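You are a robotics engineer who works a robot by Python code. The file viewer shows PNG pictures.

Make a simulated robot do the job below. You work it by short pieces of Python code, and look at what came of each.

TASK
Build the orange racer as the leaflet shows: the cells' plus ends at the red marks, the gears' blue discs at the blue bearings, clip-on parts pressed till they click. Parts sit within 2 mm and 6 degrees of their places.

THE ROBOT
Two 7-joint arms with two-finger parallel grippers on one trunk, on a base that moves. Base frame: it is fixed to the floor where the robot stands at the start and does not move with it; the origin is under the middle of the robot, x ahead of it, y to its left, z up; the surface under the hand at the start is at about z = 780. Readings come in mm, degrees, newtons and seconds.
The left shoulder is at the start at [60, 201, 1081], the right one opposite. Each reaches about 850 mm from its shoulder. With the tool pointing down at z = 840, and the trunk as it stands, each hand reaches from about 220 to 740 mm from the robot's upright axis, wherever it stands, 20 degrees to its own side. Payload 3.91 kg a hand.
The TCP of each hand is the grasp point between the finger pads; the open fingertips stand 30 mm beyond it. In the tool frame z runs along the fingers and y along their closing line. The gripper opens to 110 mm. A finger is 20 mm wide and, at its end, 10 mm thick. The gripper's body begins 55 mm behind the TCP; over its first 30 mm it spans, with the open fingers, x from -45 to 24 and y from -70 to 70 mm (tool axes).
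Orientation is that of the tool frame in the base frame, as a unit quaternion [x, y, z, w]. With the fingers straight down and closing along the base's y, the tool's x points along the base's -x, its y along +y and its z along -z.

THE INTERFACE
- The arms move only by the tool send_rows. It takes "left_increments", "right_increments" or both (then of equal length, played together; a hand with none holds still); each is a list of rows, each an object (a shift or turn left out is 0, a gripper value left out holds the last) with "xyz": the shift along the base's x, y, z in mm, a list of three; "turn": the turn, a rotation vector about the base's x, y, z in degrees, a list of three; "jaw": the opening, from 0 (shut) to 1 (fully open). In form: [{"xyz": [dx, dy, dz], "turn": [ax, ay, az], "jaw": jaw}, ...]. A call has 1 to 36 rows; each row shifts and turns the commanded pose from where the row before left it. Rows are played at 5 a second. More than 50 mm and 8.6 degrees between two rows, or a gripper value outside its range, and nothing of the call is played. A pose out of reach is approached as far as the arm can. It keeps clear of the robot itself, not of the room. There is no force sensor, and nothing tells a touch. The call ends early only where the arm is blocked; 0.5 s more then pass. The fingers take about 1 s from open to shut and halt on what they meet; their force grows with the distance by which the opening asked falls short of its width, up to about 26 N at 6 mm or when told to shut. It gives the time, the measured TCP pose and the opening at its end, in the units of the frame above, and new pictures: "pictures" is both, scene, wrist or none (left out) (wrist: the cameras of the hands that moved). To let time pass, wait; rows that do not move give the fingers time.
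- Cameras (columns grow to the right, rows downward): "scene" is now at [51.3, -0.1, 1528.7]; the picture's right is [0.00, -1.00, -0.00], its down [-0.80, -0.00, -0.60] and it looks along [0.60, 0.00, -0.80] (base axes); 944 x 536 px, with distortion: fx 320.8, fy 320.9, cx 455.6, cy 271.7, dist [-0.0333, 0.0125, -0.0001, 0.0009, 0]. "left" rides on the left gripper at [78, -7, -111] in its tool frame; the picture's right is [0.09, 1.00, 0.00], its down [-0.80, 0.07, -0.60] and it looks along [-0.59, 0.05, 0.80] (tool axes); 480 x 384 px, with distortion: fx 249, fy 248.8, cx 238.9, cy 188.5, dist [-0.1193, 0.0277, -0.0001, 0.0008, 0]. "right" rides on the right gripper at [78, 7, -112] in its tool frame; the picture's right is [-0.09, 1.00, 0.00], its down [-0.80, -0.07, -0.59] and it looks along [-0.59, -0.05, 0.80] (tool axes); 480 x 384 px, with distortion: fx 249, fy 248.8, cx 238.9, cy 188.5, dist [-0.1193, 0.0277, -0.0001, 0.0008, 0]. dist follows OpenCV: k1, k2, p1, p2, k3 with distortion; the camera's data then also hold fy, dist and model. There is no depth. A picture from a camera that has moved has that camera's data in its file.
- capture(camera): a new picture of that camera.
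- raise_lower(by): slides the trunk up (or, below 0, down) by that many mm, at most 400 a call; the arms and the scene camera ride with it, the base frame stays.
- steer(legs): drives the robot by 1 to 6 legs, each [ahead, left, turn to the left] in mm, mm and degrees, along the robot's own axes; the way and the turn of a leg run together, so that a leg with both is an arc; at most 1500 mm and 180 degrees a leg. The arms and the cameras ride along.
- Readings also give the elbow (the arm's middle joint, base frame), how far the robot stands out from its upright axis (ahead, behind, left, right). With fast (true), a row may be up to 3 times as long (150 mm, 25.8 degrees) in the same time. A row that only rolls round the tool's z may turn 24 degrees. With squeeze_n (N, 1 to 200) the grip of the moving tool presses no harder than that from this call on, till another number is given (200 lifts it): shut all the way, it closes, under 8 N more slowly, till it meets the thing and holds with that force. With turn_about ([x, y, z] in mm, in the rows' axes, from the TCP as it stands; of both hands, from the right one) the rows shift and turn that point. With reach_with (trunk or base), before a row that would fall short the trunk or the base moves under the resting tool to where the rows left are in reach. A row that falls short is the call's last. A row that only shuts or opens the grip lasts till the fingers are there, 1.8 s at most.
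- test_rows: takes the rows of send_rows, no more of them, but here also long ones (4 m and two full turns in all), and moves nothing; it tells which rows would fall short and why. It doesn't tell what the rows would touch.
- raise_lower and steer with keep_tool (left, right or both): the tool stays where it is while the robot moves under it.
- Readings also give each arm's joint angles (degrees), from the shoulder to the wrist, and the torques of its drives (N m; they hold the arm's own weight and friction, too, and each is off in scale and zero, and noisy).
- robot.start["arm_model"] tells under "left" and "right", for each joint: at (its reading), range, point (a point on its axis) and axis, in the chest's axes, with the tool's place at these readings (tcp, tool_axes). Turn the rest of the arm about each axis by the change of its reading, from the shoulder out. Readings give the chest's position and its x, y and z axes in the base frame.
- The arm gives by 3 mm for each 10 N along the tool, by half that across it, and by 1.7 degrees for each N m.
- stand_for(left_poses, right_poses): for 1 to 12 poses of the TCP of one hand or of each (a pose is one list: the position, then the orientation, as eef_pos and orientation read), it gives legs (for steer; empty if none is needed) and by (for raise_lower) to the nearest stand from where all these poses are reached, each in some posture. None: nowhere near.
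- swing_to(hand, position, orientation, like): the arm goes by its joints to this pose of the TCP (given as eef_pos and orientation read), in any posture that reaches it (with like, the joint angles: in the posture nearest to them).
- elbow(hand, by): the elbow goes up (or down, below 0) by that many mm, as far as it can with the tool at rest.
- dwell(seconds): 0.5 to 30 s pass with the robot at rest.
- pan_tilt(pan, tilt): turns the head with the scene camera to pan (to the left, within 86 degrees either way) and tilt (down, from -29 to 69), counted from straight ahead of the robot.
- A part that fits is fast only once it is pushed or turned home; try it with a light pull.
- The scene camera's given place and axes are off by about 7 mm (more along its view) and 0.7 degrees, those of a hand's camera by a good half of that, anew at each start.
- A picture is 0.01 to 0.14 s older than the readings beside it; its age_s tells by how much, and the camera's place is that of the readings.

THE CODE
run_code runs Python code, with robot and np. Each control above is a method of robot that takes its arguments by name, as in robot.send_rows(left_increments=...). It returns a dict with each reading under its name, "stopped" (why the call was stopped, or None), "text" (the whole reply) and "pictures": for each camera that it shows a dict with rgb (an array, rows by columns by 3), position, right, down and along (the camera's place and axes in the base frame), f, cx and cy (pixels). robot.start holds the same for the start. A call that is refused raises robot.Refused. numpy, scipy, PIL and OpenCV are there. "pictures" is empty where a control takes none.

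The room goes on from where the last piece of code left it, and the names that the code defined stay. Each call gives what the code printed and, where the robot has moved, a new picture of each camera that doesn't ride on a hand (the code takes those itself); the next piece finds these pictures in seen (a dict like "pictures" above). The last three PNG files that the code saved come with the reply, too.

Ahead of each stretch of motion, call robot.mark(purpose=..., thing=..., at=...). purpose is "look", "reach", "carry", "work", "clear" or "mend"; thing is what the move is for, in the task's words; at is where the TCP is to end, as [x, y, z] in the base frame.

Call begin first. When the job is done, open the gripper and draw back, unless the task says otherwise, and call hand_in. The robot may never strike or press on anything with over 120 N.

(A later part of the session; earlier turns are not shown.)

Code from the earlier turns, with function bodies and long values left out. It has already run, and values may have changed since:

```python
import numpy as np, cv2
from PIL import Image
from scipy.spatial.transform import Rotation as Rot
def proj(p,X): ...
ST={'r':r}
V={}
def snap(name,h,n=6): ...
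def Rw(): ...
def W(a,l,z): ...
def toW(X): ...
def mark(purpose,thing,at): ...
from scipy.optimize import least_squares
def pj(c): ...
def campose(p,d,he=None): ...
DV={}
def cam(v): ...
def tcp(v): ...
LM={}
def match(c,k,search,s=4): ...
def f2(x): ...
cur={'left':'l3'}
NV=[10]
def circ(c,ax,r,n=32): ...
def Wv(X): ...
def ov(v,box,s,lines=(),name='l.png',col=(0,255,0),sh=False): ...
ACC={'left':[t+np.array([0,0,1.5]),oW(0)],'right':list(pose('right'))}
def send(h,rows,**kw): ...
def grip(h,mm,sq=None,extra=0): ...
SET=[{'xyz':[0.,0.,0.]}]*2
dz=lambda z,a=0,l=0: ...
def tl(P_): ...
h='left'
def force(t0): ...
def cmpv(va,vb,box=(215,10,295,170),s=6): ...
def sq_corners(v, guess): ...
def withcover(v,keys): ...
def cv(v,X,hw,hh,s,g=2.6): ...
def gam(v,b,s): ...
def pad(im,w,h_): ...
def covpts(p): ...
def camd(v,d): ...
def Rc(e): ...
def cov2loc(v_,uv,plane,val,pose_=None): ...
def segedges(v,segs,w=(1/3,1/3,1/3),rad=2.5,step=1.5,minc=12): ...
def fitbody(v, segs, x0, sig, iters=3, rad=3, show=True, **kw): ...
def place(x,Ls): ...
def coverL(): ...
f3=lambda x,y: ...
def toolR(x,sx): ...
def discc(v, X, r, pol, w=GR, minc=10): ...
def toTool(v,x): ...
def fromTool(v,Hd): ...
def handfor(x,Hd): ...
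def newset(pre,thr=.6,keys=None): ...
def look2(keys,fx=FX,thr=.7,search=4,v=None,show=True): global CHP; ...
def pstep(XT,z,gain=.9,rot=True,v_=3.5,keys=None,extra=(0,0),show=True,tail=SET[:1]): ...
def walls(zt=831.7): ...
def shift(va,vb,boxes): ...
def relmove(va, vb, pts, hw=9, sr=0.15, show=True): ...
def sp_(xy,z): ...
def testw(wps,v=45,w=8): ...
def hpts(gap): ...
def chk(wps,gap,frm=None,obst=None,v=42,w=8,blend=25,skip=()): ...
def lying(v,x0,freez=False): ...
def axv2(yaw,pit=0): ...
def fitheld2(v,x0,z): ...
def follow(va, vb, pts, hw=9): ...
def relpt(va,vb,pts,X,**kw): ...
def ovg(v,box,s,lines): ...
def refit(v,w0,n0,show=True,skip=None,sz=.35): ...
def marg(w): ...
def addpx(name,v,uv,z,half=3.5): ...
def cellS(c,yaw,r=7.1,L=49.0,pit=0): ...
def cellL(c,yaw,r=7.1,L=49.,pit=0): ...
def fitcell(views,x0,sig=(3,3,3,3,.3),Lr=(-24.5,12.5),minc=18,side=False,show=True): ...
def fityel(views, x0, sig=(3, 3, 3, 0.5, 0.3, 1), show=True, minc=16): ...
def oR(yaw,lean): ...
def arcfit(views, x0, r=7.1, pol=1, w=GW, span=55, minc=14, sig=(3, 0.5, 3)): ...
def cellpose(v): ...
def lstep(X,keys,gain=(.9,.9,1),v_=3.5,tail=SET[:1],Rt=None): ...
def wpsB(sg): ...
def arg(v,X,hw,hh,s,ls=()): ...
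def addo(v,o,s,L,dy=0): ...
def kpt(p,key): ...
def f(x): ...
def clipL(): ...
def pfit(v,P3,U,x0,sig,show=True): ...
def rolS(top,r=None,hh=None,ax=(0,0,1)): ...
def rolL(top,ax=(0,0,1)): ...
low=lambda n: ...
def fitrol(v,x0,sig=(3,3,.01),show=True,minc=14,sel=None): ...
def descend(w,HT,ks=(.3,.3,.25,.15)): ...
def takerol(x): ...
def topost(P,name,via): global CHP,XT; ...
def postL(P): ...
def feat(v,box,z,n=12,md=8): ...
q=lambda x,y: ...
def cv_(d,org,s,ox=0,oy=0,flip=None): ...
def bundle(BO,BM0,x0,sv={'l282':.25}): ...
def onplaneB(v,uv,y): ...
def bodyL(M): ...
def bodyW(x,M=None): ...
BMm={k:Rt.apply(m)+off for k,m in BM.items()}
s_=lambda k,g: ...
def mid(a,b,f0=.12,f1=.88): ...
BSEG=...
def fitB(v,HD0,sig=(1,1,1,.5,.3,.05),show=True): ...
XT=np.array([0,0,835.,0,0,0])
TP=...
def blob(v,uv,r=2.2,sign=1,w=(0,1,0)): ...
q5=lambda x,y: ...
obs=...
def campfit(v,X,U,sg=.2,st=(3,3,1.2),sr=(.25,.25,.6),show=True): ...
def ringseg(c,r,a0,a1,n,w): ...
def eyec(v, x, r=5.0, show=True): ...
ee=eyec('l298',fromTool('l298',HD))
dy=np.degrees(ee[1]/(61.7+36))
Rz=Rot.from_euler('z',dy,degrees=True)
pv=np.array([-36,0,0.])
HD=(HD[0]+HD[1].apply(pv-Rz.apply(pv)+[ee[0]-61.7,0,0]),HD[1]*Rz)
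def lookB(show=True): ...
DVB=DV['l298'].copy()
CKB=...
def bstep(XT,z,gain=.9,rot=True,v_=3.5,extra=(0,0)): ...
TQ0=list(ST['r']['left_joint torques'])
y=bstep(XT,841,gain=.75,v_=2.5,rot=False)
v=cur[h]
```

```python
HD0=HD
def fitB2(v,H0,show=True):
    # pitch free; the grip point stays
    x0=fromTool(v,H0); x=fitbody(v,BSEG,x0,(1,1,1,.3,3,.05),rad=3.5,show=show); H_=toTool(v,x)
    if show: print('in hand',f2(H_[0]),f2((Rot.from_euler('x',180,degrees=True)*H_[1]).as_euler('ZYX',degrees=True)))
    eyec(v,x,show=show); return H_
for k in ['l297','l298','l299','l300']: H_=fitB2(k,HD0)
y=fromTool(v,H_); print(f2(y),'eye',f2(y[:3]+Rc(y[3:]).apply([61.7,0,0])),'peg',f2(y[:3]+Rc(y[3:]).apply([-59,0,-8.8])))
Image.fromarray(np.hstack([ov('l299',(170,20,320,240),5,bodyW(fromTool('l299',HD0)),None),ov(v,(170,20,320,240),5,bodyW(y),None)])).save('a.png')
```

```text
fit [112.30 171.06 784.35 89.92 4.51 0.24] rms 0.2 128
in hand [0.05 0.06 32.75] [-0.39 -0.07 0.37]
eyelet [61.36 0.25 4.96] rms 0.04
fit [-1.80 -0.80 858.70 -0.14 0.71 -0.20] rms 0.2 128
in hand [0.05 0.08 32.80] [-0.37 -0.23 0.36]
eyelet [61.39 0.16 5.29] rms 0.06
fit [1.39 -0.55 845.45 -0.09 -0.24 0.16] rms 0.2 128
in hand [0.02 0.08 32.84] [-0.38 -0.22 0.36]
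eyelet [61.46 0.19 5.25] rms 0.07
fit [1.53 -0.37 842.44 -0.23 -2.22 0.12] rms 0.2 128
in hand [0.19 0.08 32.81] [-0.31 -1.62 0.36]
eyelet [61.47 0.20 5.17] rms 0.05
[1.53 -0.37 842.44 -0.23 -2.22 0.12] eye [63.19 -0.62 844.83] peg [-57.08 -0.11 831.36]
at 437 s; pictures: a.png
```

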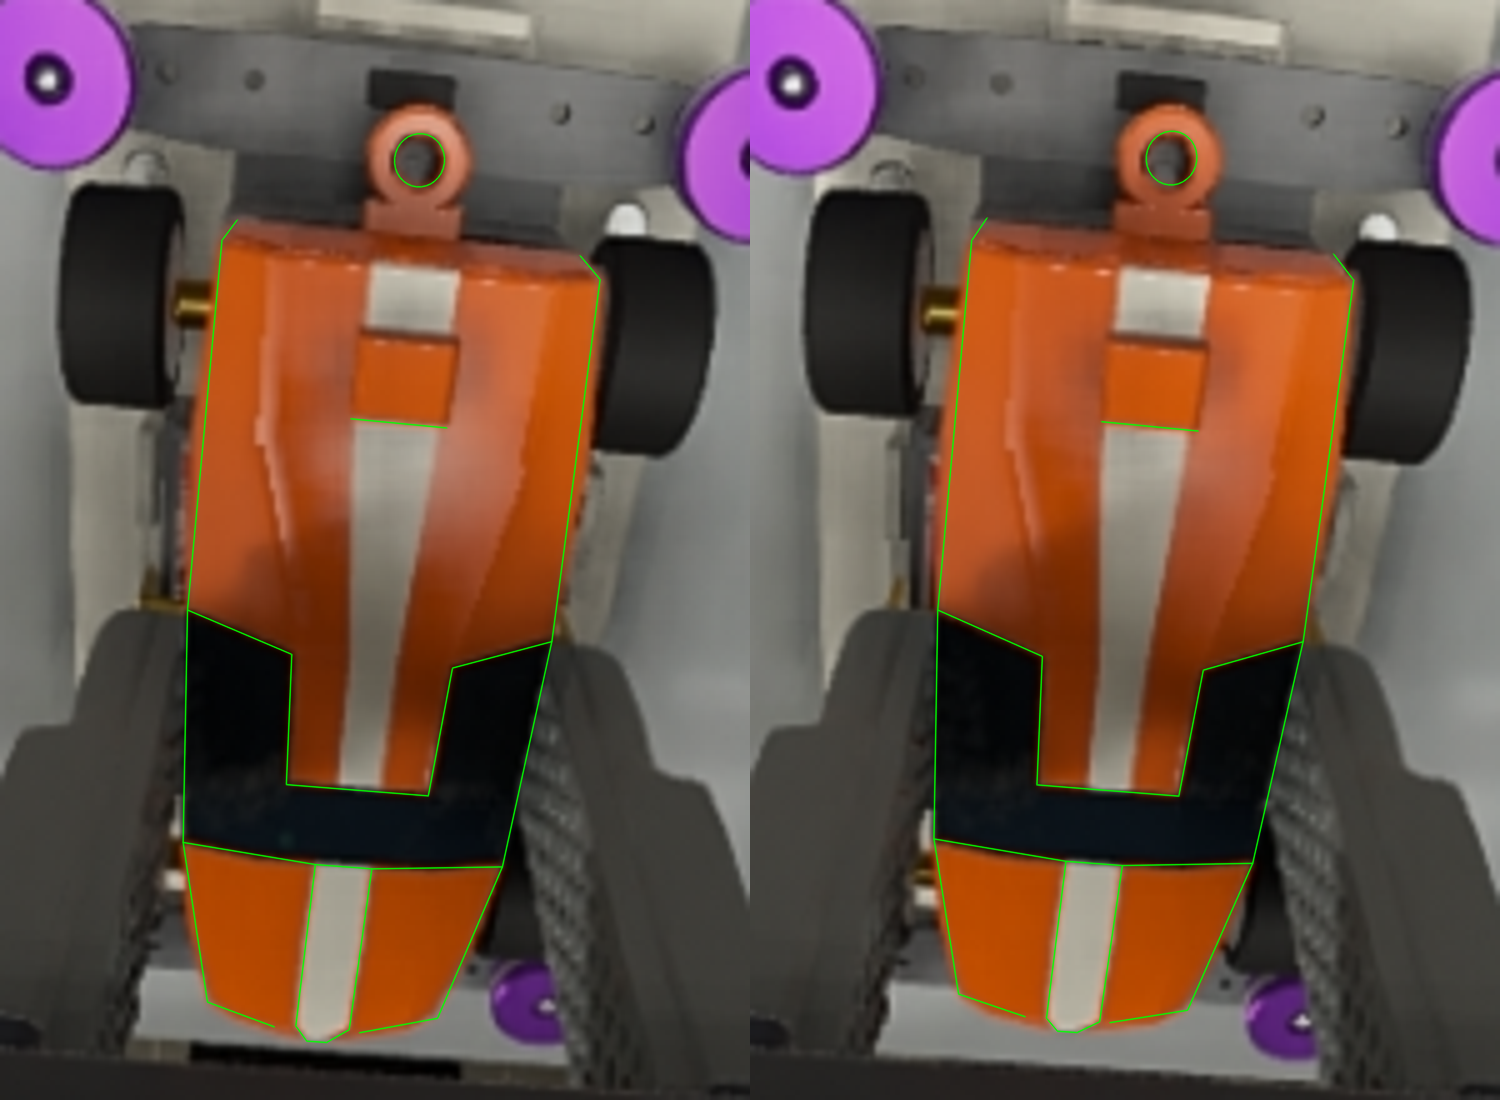

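```python
send(h,[dz(2.6,-.3,.15),dz(.6,-.8,.35)]+SET); v=lookB(); H_=fitB2(v,HD0); 
def repB(v,H_):
    y=fromTool(v,H_); ee=eyec(v,y,show=False); E=y[:3]+Rc(y[3:]).apply([ee[0],ee[1],0]); P=y[:3]+Rc(y[3:]).apply([ee[0]-120.7,0,-8.8])
    print('pose',f2(y),'eye',f2(E),'peg',f2(P),'err',f2(V[v]['err'][:3]),'gap',V[v]['gap'],'F',f2(force(TQ0))); return y,E,P
y,E,P=repB(v,H_)
TP[0]=(circ((61.7,0,844.8),(0,0,1),2),(255,0,0))
Image.fromarray(np.hstack([ovg(v,(235,32,275,72),20,[]),ovg(v,(235,32,275,72),20,TP+bodyW(y))])).save('b.png')
```

```text
DV [-0.88 -1.15 -0.03 0.01 -0.00 -0.39] sd [0.20 0.24 0.33 0.24 0.22 0.07] res [[0.08, -0.02], [0.04, -0.01], [-0.08, 0.08], [-0.08, 0.0], [-0.26, -0.07], [0.04, 0.08]]
fit [-0.03 0.66 843.06 -0.15 -1.80 0.25] rms 0.2 129
in hand [0.21 0.08 32.81] [-0.29 -1.78 0.36]
eyelet [61.44 0.20 5.18] rms 0.05
pose [-0.03 0.66 843.06 -0.15 -1.80 0.25] eye [61.38 0.70 844.98] peg [-58.98 0.85 832.40] err [1.74 1.65 1.09] gap 41.2 F [-0.17 0.38 1.50]
at 438 s; pictures: scene, b.png
```

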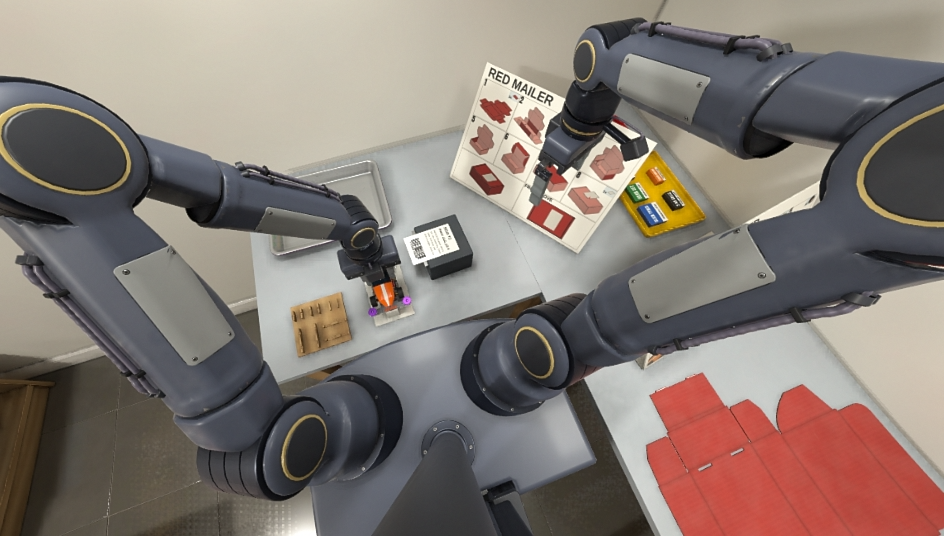

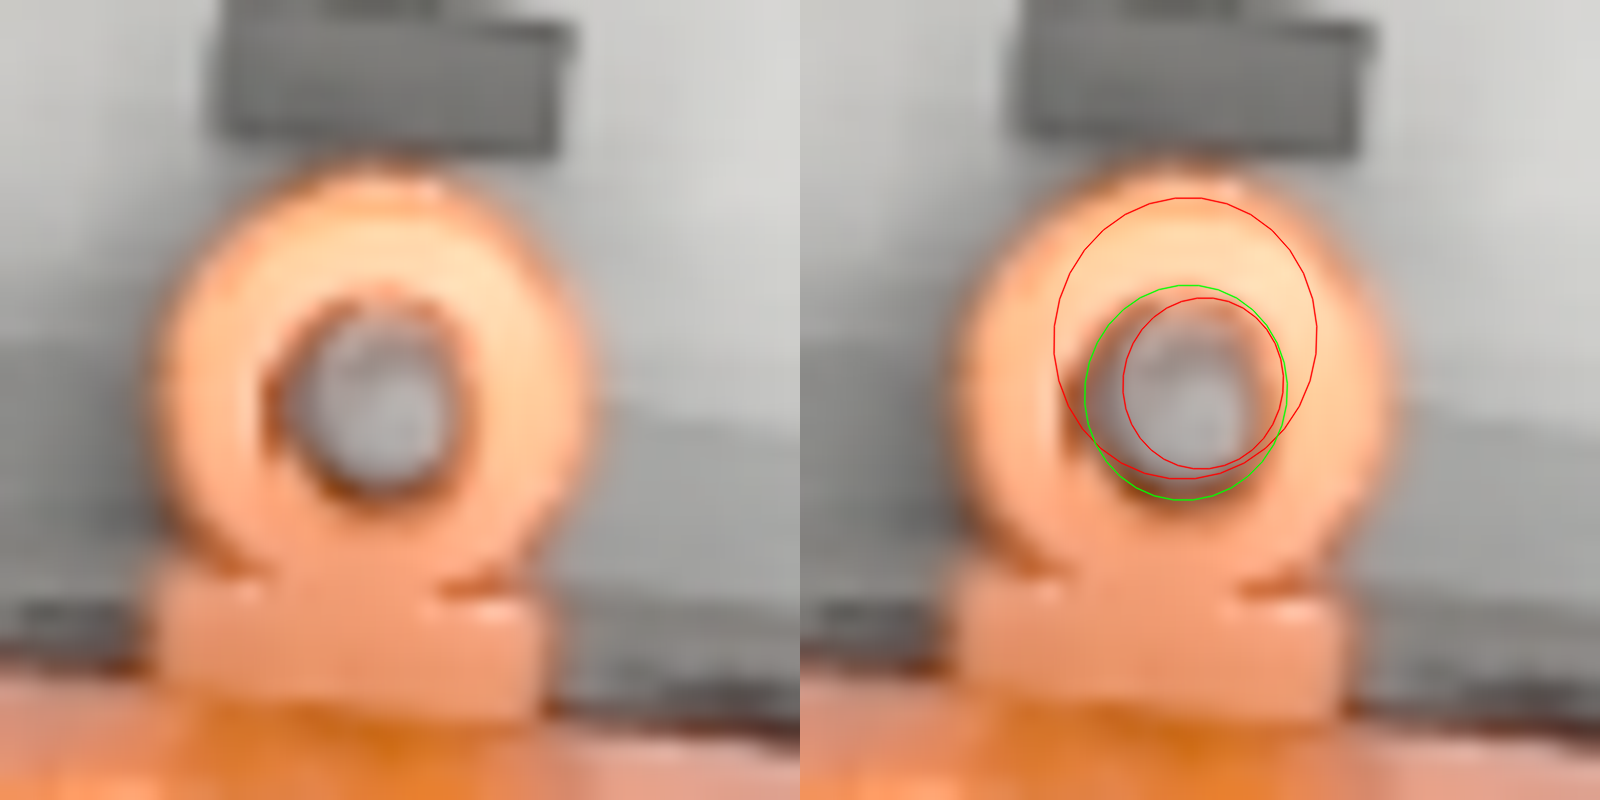

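```python
HD=(H_[0]+H_[1].apply([-.25,.1,0]),H_[1])
def rotrow(dpitch,dyaw,d,frac=1.):
    dRb=Rw()*Rc([dyaw*frac,dpitch*frac,0])*Rw().inv(); off=ACC[h][1].apply(HD[0])
    return {'xyz':[float(a) for a in Rw().apply(d)+off-dRb.apply(off)],'turn':[float(a) for a in dRb.as_rotvec(degrees=True)]}
send(h,[rotrow(1.8,.1,[-.15,-.4,0],.4),rotrow(1.8,.1,[0,0,-.5],.6),dz(-1.0)]+SET); v=lookB(); H_=fitB2(v,HD); y,E,P=repB(v,H_)
Image.fromarray(np.hstack([ovg(v,(235,32,275,72),20,[]),ovg(v,(235,32,275,72),20,TP+bodyW(y))])).save('b.png')
```

```text
DV [-0.38 -0.97 -1.19 0.04 0.08 -0.36] sd [0.20 0.23 0.33 0.25 0.23 0.07] res [[0.08, -0.07], [0.03, 0.0], [0.02, -0.04], [-0.11, -0.07], [-0.28, 0.31], [0.0, 0.06]]
fit [-0.39 -0.61 841.62 -0.12 -0.23 0.17] rms 0.2 129
in hand [0.22 0.07 32.80] [-0.29 -1.79 0.41]
eyelet [61.42 0.19 5.22] rms 0.05
pose [-0.39 -0.61 841.62 -0.12 -0.23 0.17] eye [61.03 -0.55 841.87] peg [-59.63 -0.46 832.58] err [1.38 0.84 1.13] gap 41.2 F [-0.08 0.28 2.19]
at 439 s; pictures: scene, b.png
```

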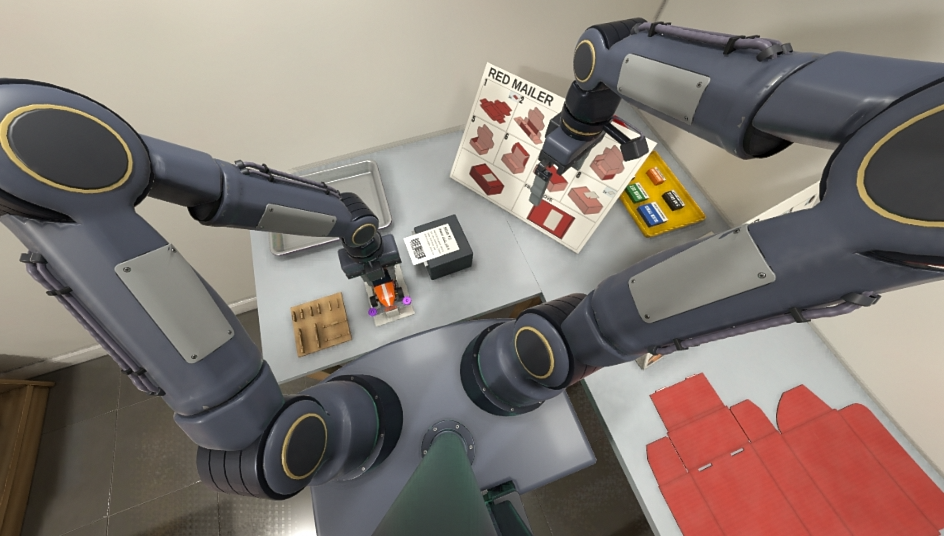

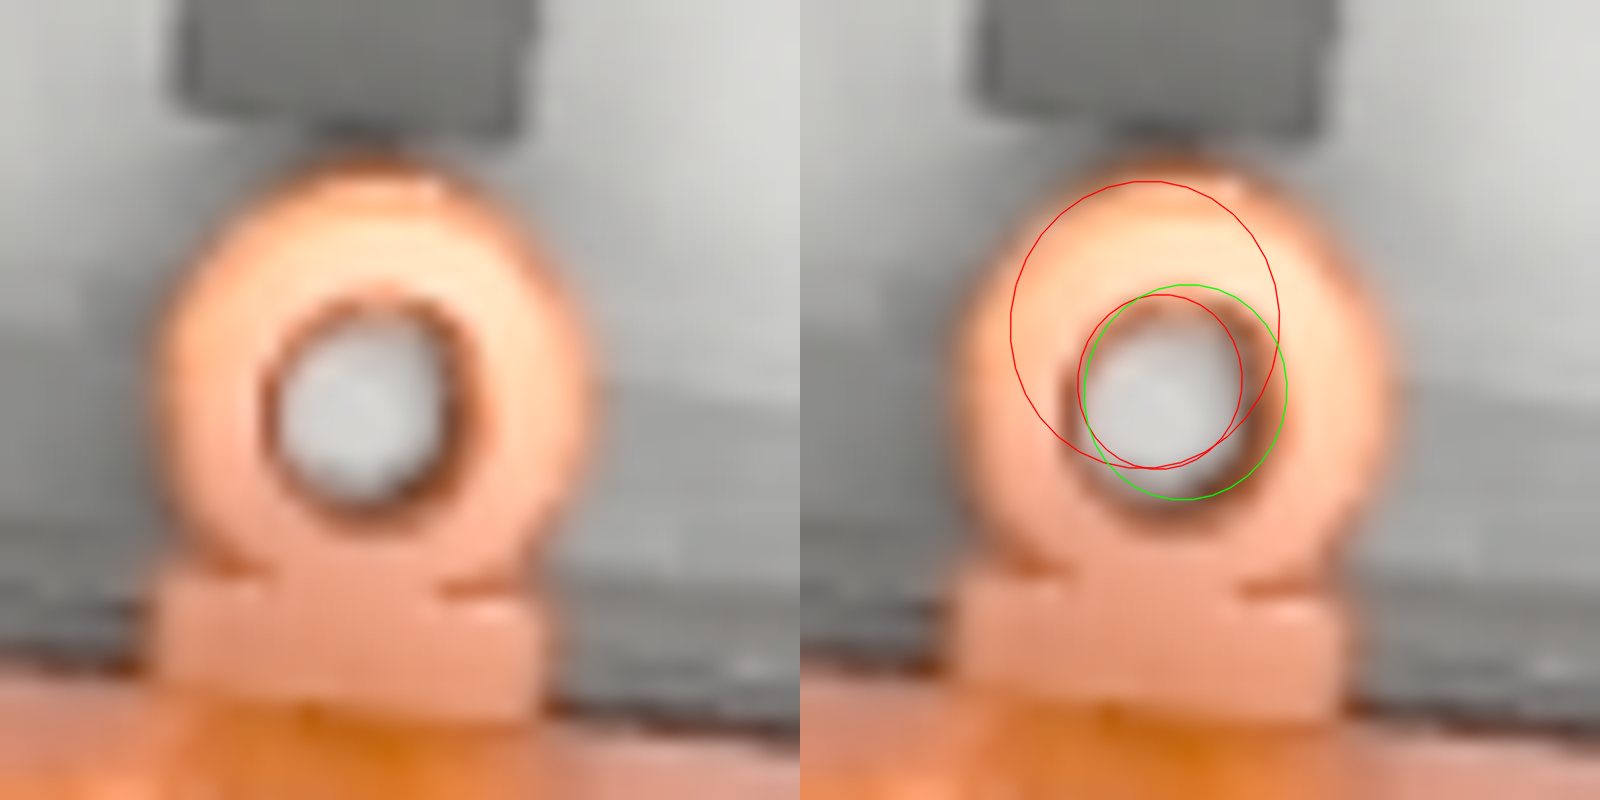

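```python
send(h,[dz(-1.8,0,.45),dz(-1.5),dz(-1.2)]+SET); v=lookB(); H_=fitB2(v,HD); y,E,P=repB(v,H_)
Image.fromarray(np.hstack([ov(v,(160,0,330,240),5,[],None),cv2.resize(ovg(v,(235,32,275,72),20,[]),(1200,1200))[:,200:1000]])).save('b.png')
```

```text
DV [-0.59 -0.41 -0.30 0.03 0.07 -0.58] sd [0.19 0.22 0.33 0.25 0.23 0.07] res [[0.1, -0.1], [0.06, -0.01], [-0.06, 0.07], [-0.16, -0.07], [-0.39, 0.23], [0.05, 0.1]]
fit [-0.62 -0.00 838.29 -0.34 -0.23 0.16] rms 0.2 129
in hand [0.21 0.07 32.81] [-0.30 -1.78 0.41]
eyelet [61.41 0.18 5.25] rms 0.05
pose [-0.62 -0.00 838.29 -0.34 -0.23 0.16] eye [60.79 -0.19 838.54] peg [-59.87 0.38 829.25] err [1.16 1.00 2.31] gap 41.2 F [0.30 0.60 0.81]
at 440 s; pictures: scene, b.png
```

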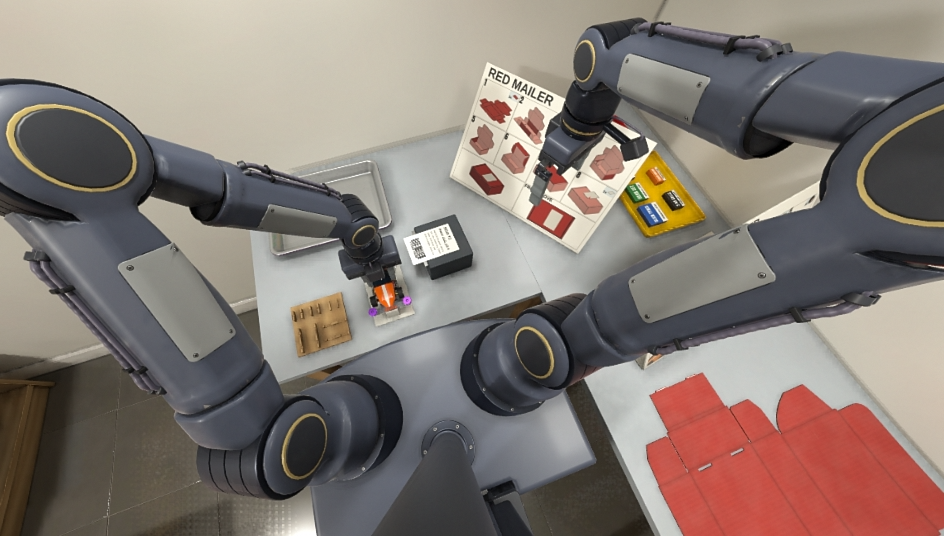

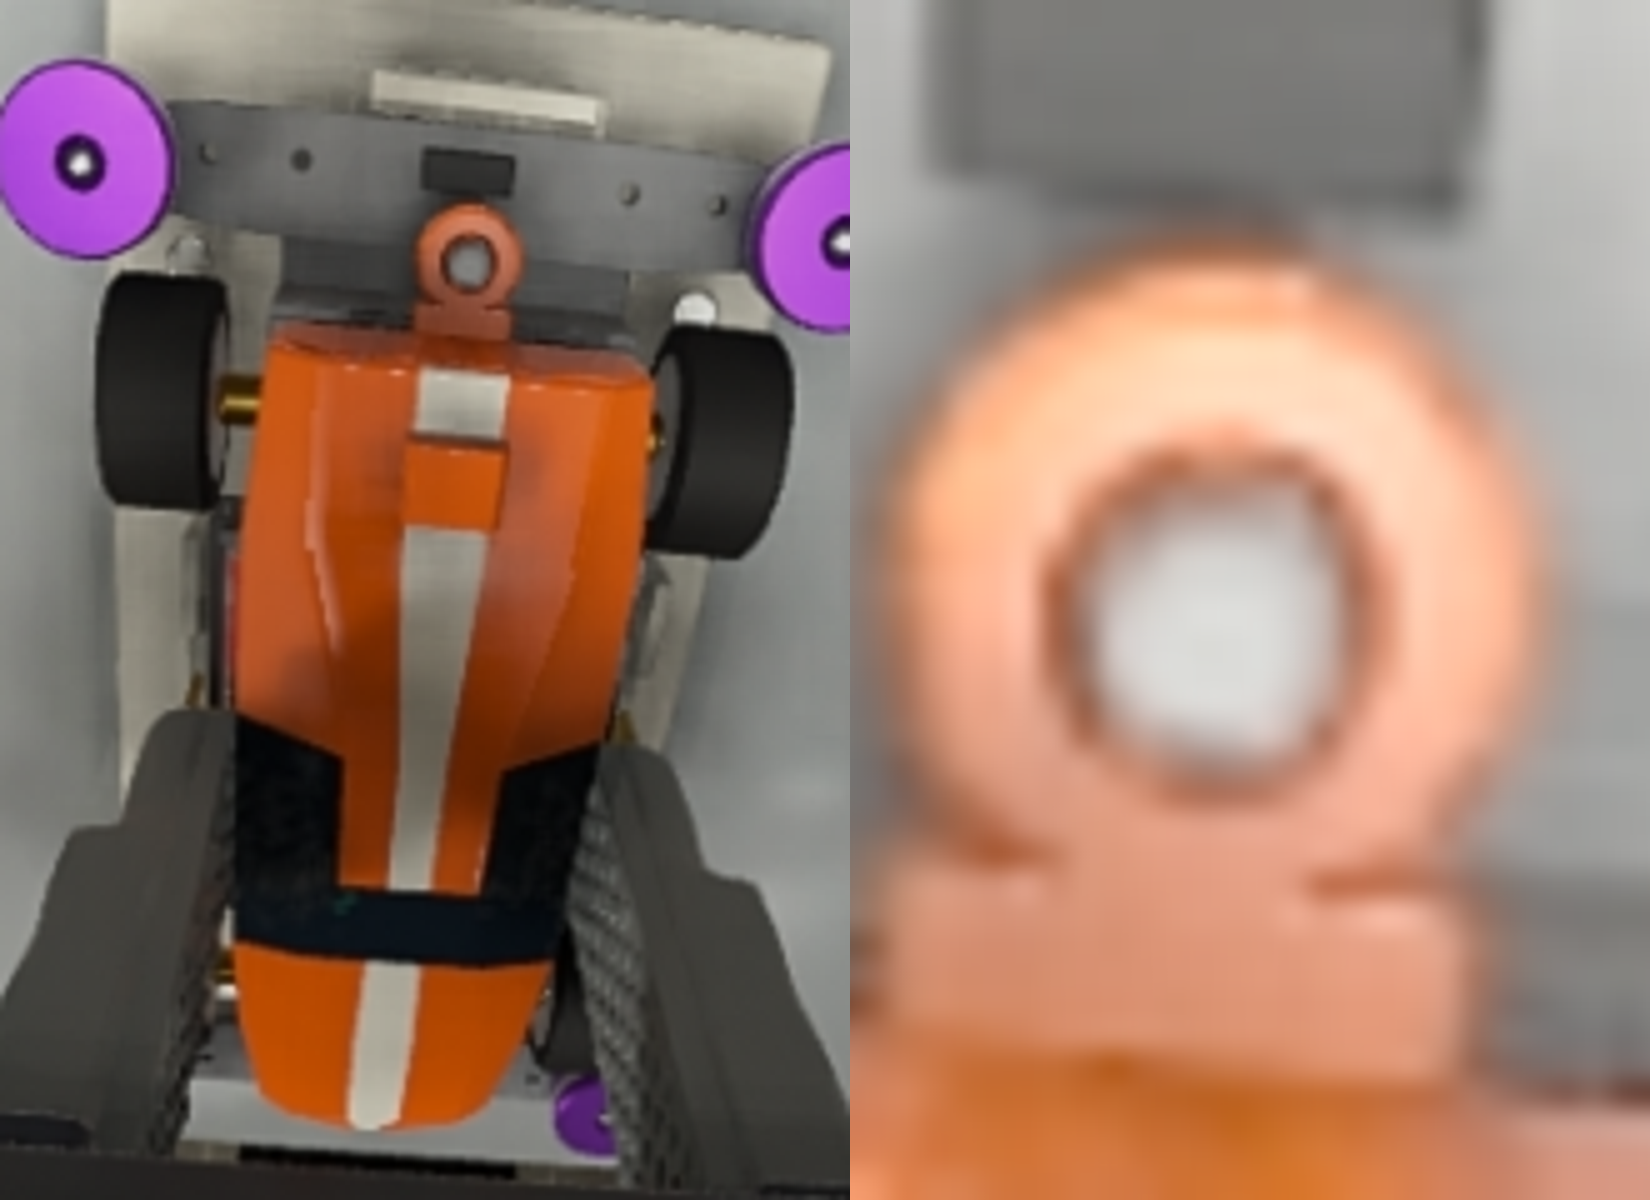

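```python
send(h,[rotrow(0,.2,[0,-.1,-1.5]),dz(-1.5)]+SET); v=lookB(); H_=fitB2(v,HD); y,E,P=repB(v,H_)
```

```text
DV [-0.40 -0.26 -0.16 0.03 0.09 -0.70] sd [0.18 0.21 0.32 0.25 0.23 0.07] res [[0.07, -0.07], [0.07, -0.04], [-0.08, -0.14], [-0.14, 0.11], [-0.19, 0.28], [-0.02, 0.14]]
fit [-0.41 -0.16 836.64 -0.01 0.07 -0.23] rms 0.2 129
in hand [0.21 0.07 32.81] [-0.30 -1.78 0.40]
eyelet [61.41 0.16 5.27] rms 0.04
pose [-0.41 -0.16 836.64 -0.01 0.07 -0.23] eye [61.00 0.00 836.57] peg [-59.71 -0.19 827.91] err [1.54 1.18 3.66] gap 41.2 F [-0.59 1.98 0.95]
at 441 s; pictures: scene
```

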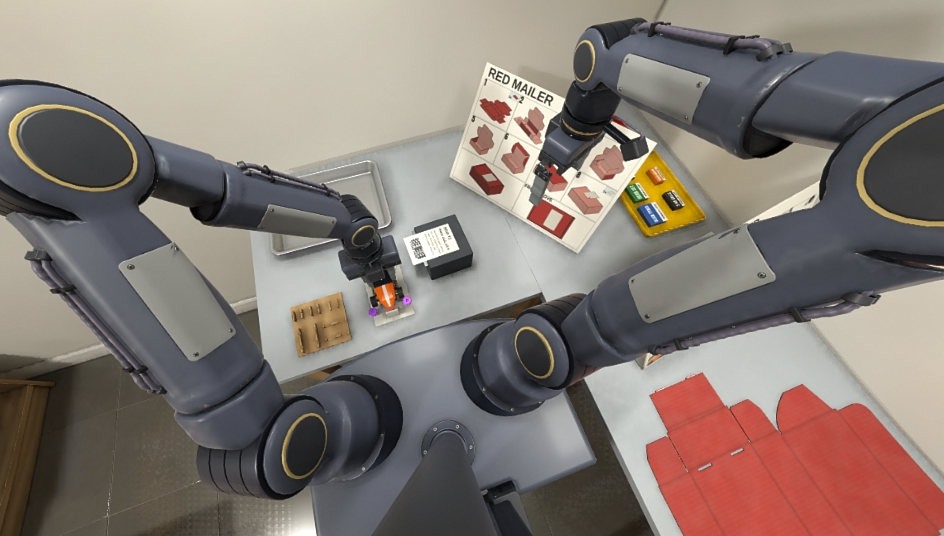

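```python
mark('work','orange body: press it home',ACC[h][0]+[0,0,-4])
va=v
send(h,[dz(-2),dz(-1.6)]+SET); v=lookB(); H_=fitB2(v,HD); y,E,P=repB(v,H_); VP=v
Image.fromarray(np.hstack([ov(k,(160,0,330,240),5,[],None) for k in (va,v)])).save('b.png')
```

```text
DV [-0.52 -0.37 -0.12 0.02 0.05 -0.69] sd [0.17 0.21 0.32 0.24 0.23 0.07] res [[0.07, -0.05], [0.08, -0.02], [-0.07, -0.1], [-0.15, 0.0], [-0.15, 0.17], [-0.04, 0.15]]
fit [-0.40 -0.16 836.57 0.00 0.04 -0.23] rms 0.2 129
in hand [0.20 0.07 32.82] [-0.29 -1.76 0.40]
eyelet [61.40 0.15 5.28] rms 0.04
pose [-0.40 -0.16 836.57 0.00 0.04 -0.23] eye [60.99 -0.00 836.53] peg [-59.72 -0.20 827.82] err [1.53 1.17 7.20] gap 41.2 F [0.68 0.62 -7.55]
at 442 s; pictures: scene, b.png
```

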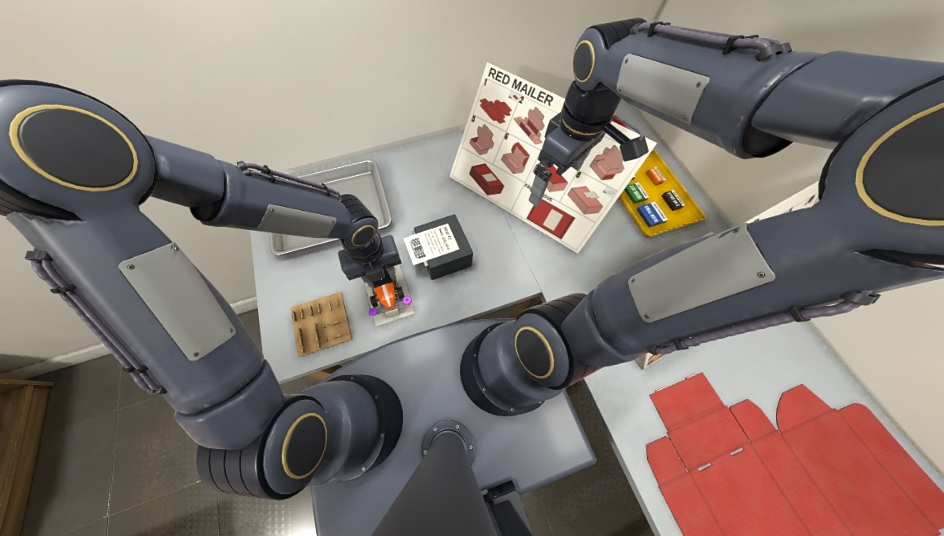

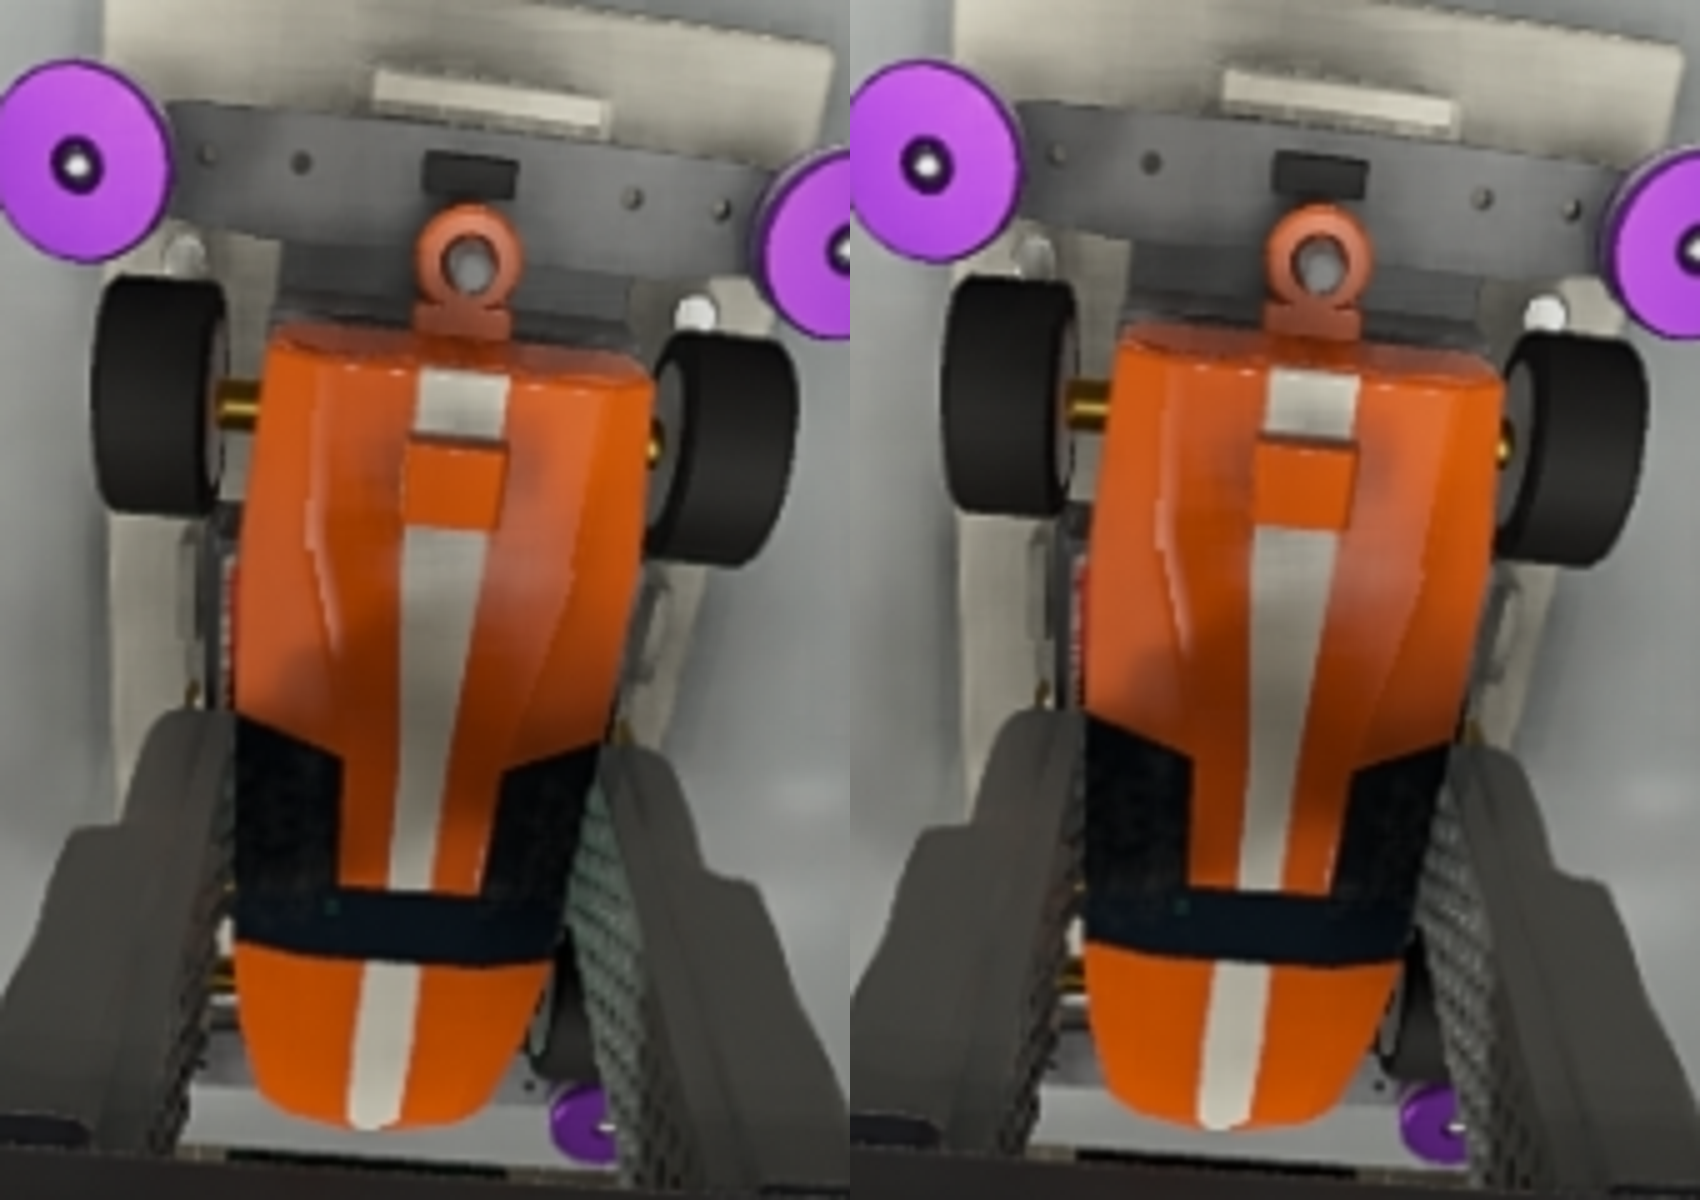

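```python
mark('work','orange body: light pull to check it',ACC[h][0]+[0,0,8.5])
send(h,[dz(3.5),dz(3),dz(2)]+SET); v=lookB(); H_=fitB2(v,HD); y,E,P=repB(v,H_)
stat=feat(VP,(360,60,470,215),852,12)+feat(VP,(10,100,140,215),785,8)+[(325,10,781),(235,15,823),(281,21,823)]
relmove(VP,v,stat)
Image.fromarray(np.hstack([ov(k,(160,0,330,240),5,[],None) for k in (VP,v)])).save('b.png')
```

```text
DV [0.49 -0.04 -2.53 0.06 0.23 -0.61] sd [0.21 0.21 0.37 0.25 0.28 0.08] res [[0.09, -0.08], [-0.08, -0.11], [-0.1, -0.1], [0.07, 0.16], [-0.31, 0.29], [0.3, 0.31]]
fit [-0.39 -0.22 836.97 -0.04 0.21 0.11] rms 0.19 129
in hand [0.19 0.07 32.81] [-0.30 -1.73 0.40]
eyelet [61.40 0.17 5.27] rms 0.04
pose [-0.39 -0.22 836.97 -0.04 0.21 0.11] eye [61.01 -0.09 836.75] peg [-59.72 -0.16 828.39] err [1.63 0.91 -0.91] gap 41.2 F [0.20 2.01 2.89]
n 21 move [0.15 -0.22 2.49] rot [0.28 -0.14 -0.03] sd [0.08 0.10 0.07] rms px 0.15
at 443 s; pictures: scene, b.png
```

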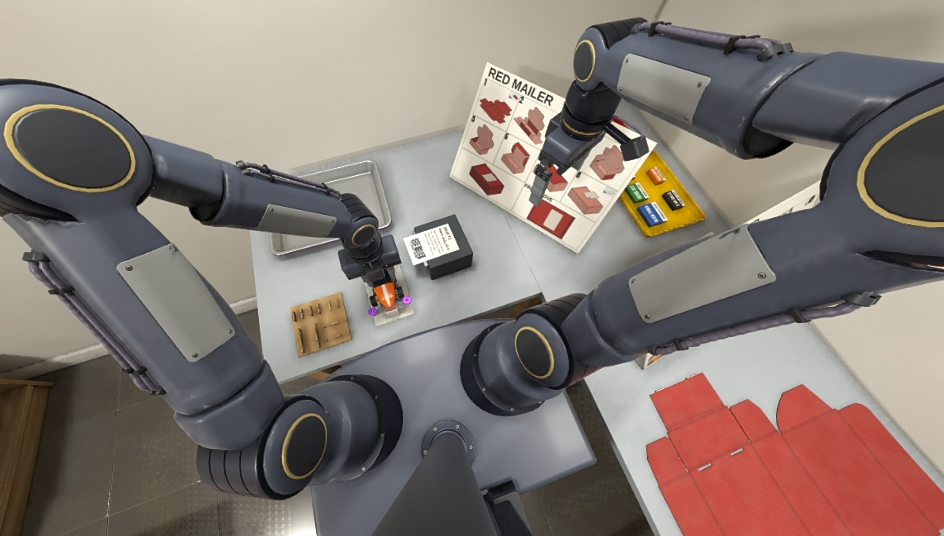

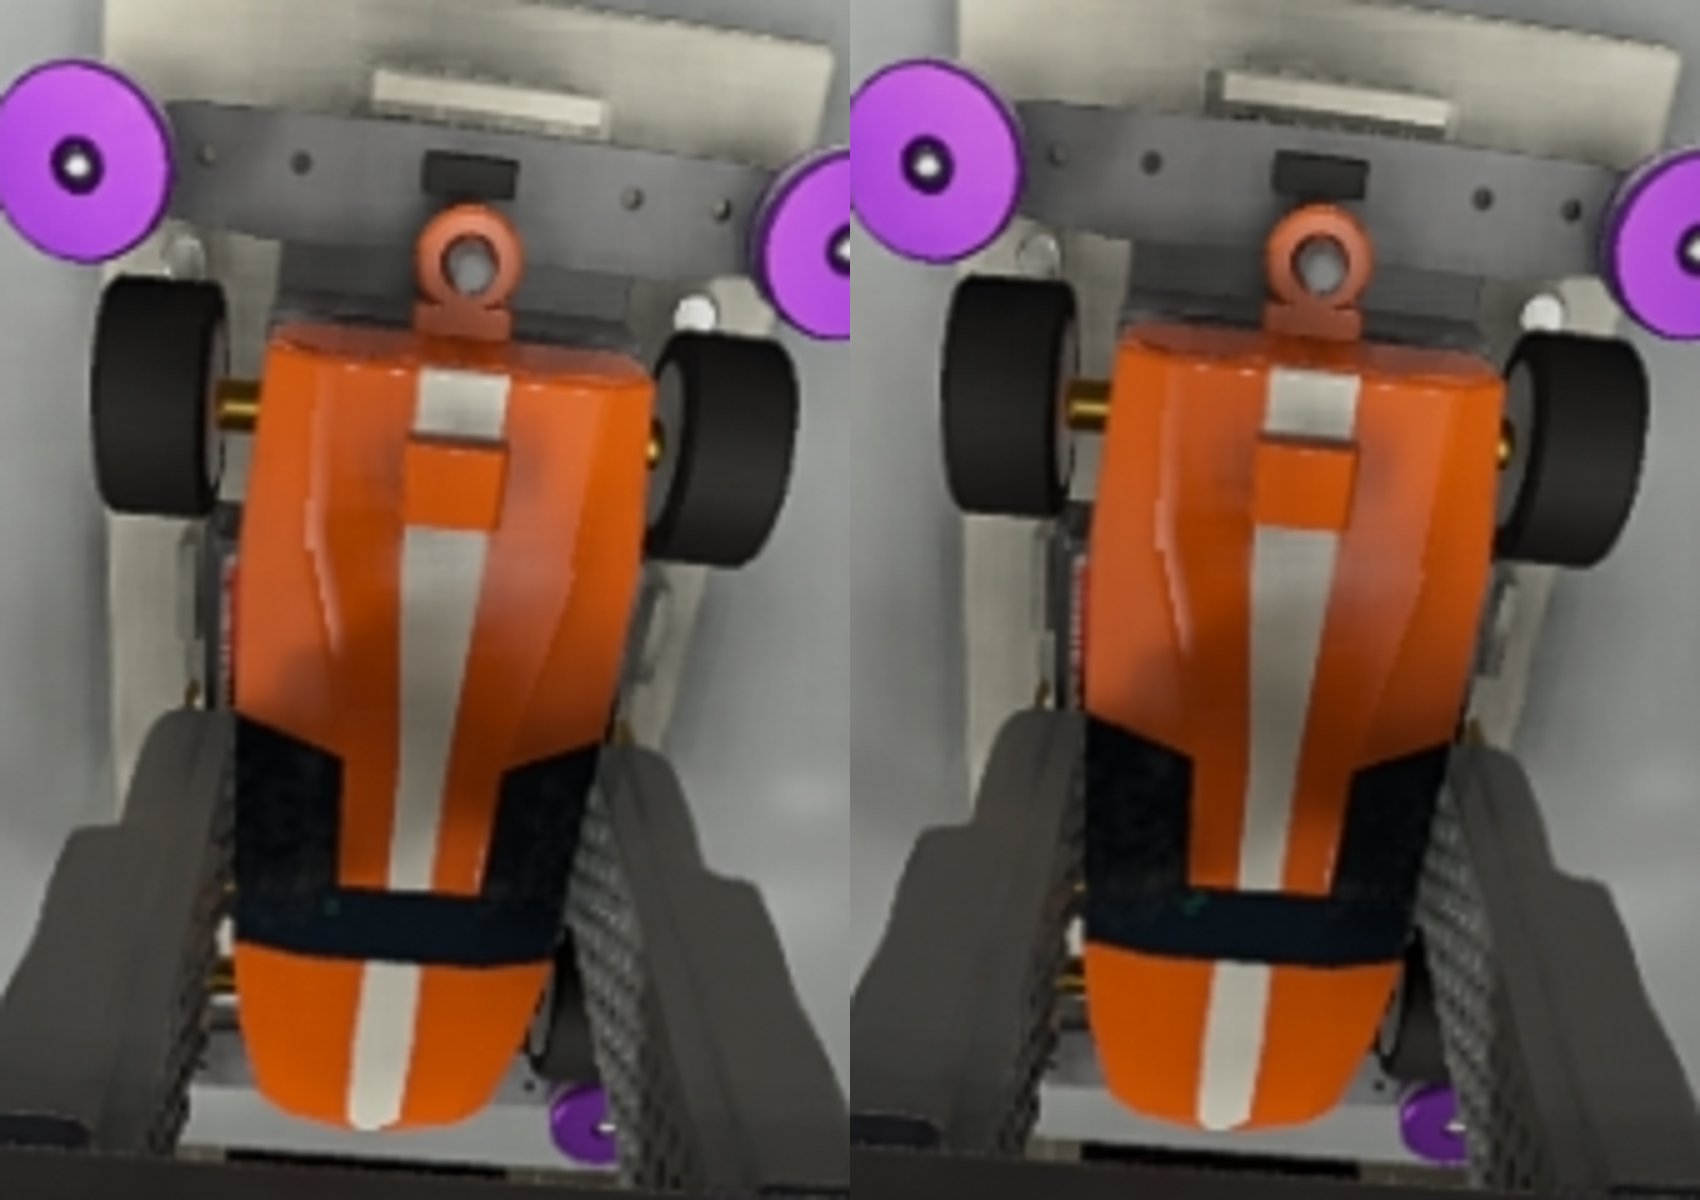

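```python
mark('clear','orange body',ACC[h][0]+[0,0,40])
send(h,[dz(-2.4),dz(-1.6)]+SET[:1])
grip(h,48)
v=lookB(); XBODY=fitbody(v,BSEG,[-.4,-.15,836.6,0,0,0],(1,1,1,.3,1,.05)); print(f2(toTool(v,XBODY)[0]))
cand=[]
for k in V:
    if k[0] in 'lr' and k[1:].isdigit() and k in DV:
        c=cam(k); P=Wv(np.array([[293,100,790],[293,148,790],[273,170,789]],float))
        d=(P-c['position'])@np.array(c['along'])
        if (d<10).any(): continue
        uv=proj(c,P); ok=((uv[:,0]>0)&(uv[:,0]<480)&(uv[:,1]>0)&(uv[:,1]<232))
        if ok.sum()>=2: cand.append((k,ok.astype(int).tolist(),int(np.linalg.norm(P[1]-c['position'])),f2(toW(c['position']))))
for c in cand: print(c)
Image.fromarray(np.vstack([np.hstack([ovg(k,tuple(int(z) for z in np.r_[proj(cam(k),[W(290,135,788)])[0]-[62,50],proj(cam(k),[W(290,135,788)])[0].astype(int)+[62,50]].astype(int)),6,[])[:600,:744] for k in ks]) for ks in (('l276','l253'),('l166','l175'))])).save('a.png')
```

```text
left W [  0.8   1.3 868.7] ypr [-179.1   -0.     1.4] err [1.9 2.2 2. ] gap 48.3 q [-18.9, 45.5, 10.2, 119.3, -45.3, 35.3, -109.6] tq [-3.95, -8.66, 1.74, -2.47, -0.03, -0.13, 0.05] t 444.6
DV [-0.53 -0.53 -0.59 0.07 0.11 -0.53] sd [0.18 0.21 0.34 0.25 0.24 0.07] res [[0.12, -0.07], [0.13, -0.05], [-0.07, -0.1], [-0.19, 0.06], [-0.31, 0.21], [-0.17, 0.21]]
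fit [-0.42 -0.13 836.44 0.00 -0.08 0.02] rms 0.19 129
[-0.08 0.80 31.68]
('l1', [1, 1, 1], 494, '[10.71 64.81 1187.77]')
('l0', [1, 1, 1], 611, '[-170.97 166.05 1188.04]')
('l103', [1, 1, 1], 289, '[117.84 -2.30 964.88]')
('l104', [1, 1, 0], 235, '[131.41 -9.69 857.87]')
('l105', [1, 1, 0], 224, '[142.44 -11.91 837.34]')
('l106', [1, 1, 0], 225, '[142.37 -12.41 837.53]')
('l112', [1, 1, 1], 383, '[-13.49 -21.51 945.56]')
('l113', [1, 1, 1], 384, '[-11.78 -24.24 948.05]')
('l114', [1, 1, 1], 386, '[-12.87 -27.83 947.71]')
('l115', [1, 1, 1], 388, '[-11.46 -34.13 947.88]')
('l116', [1, 1, 1], 388, '[-11.56 -35.09 948.20]')
('l117', [1, 1, 1], 389, '[-11.48 -35.22 948.38]')
('l118', [1, 1, 1], 388, '[-13.06 -31.41 948.82]')
('l119', [1, 1, 1], 388, '[-13.27 -31.61 947.32]')
('l120', [1, 1, 1], 198, '[201.64 -15.89 854.30]')
('l121', [1, 1, 1], 183, '[209.83 -9.41 836.47]')
('l122', [1, 1, 1], 185, '[209.03 -10.67 836.70]')
('l166', [1, 1, 1], 185, '[208.99 193.56 948.43]')
('l167', [1, 1, 1], 168, '[209.78 195.95 928.03]')
('l168', [1, 1, 1], 169, '[208.73 195.35 929.57]')
('l175', [1, 1, 1], 243, '[217.24 -24.57 943.47]')
('l243', [0, 1, 1], 150, '[300.22 134.59 939.66]')
('l244', [0, 1, 1], 139, '[298.76 132.72 928.09]')
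('l245', [0, 1, 1], 138, '[297.59 135.13 927.61]')
('l253', [0, 1, 1], 152, '[332.32 126.43 936.26]')
('l254', [0, 1, 1], 136, '[332.56 125.77 919.05]')
('l255', [0, 1, 1], 136, '[332.68 125.54 918.85]')
('l276', [1, 1, 0], 146, '[275.56 118.30 932.14]')
('l277', [1, 1, 1], 130, '[269.82 119.91 915.14]')
('l278', [1, 1, 1], 131, '[272.90 119.97 916.60]')
('l295', [1, 1, 1], 262, '[103.60 256.75 936.11]')
('l296', [0, 1, 1], 252, '[104.08 257.91 916.06]')
('l297', [0, 1, 1], 252, '[104.23 258.39 916.36]')
at 445 s; pictures: scene, a.png
```

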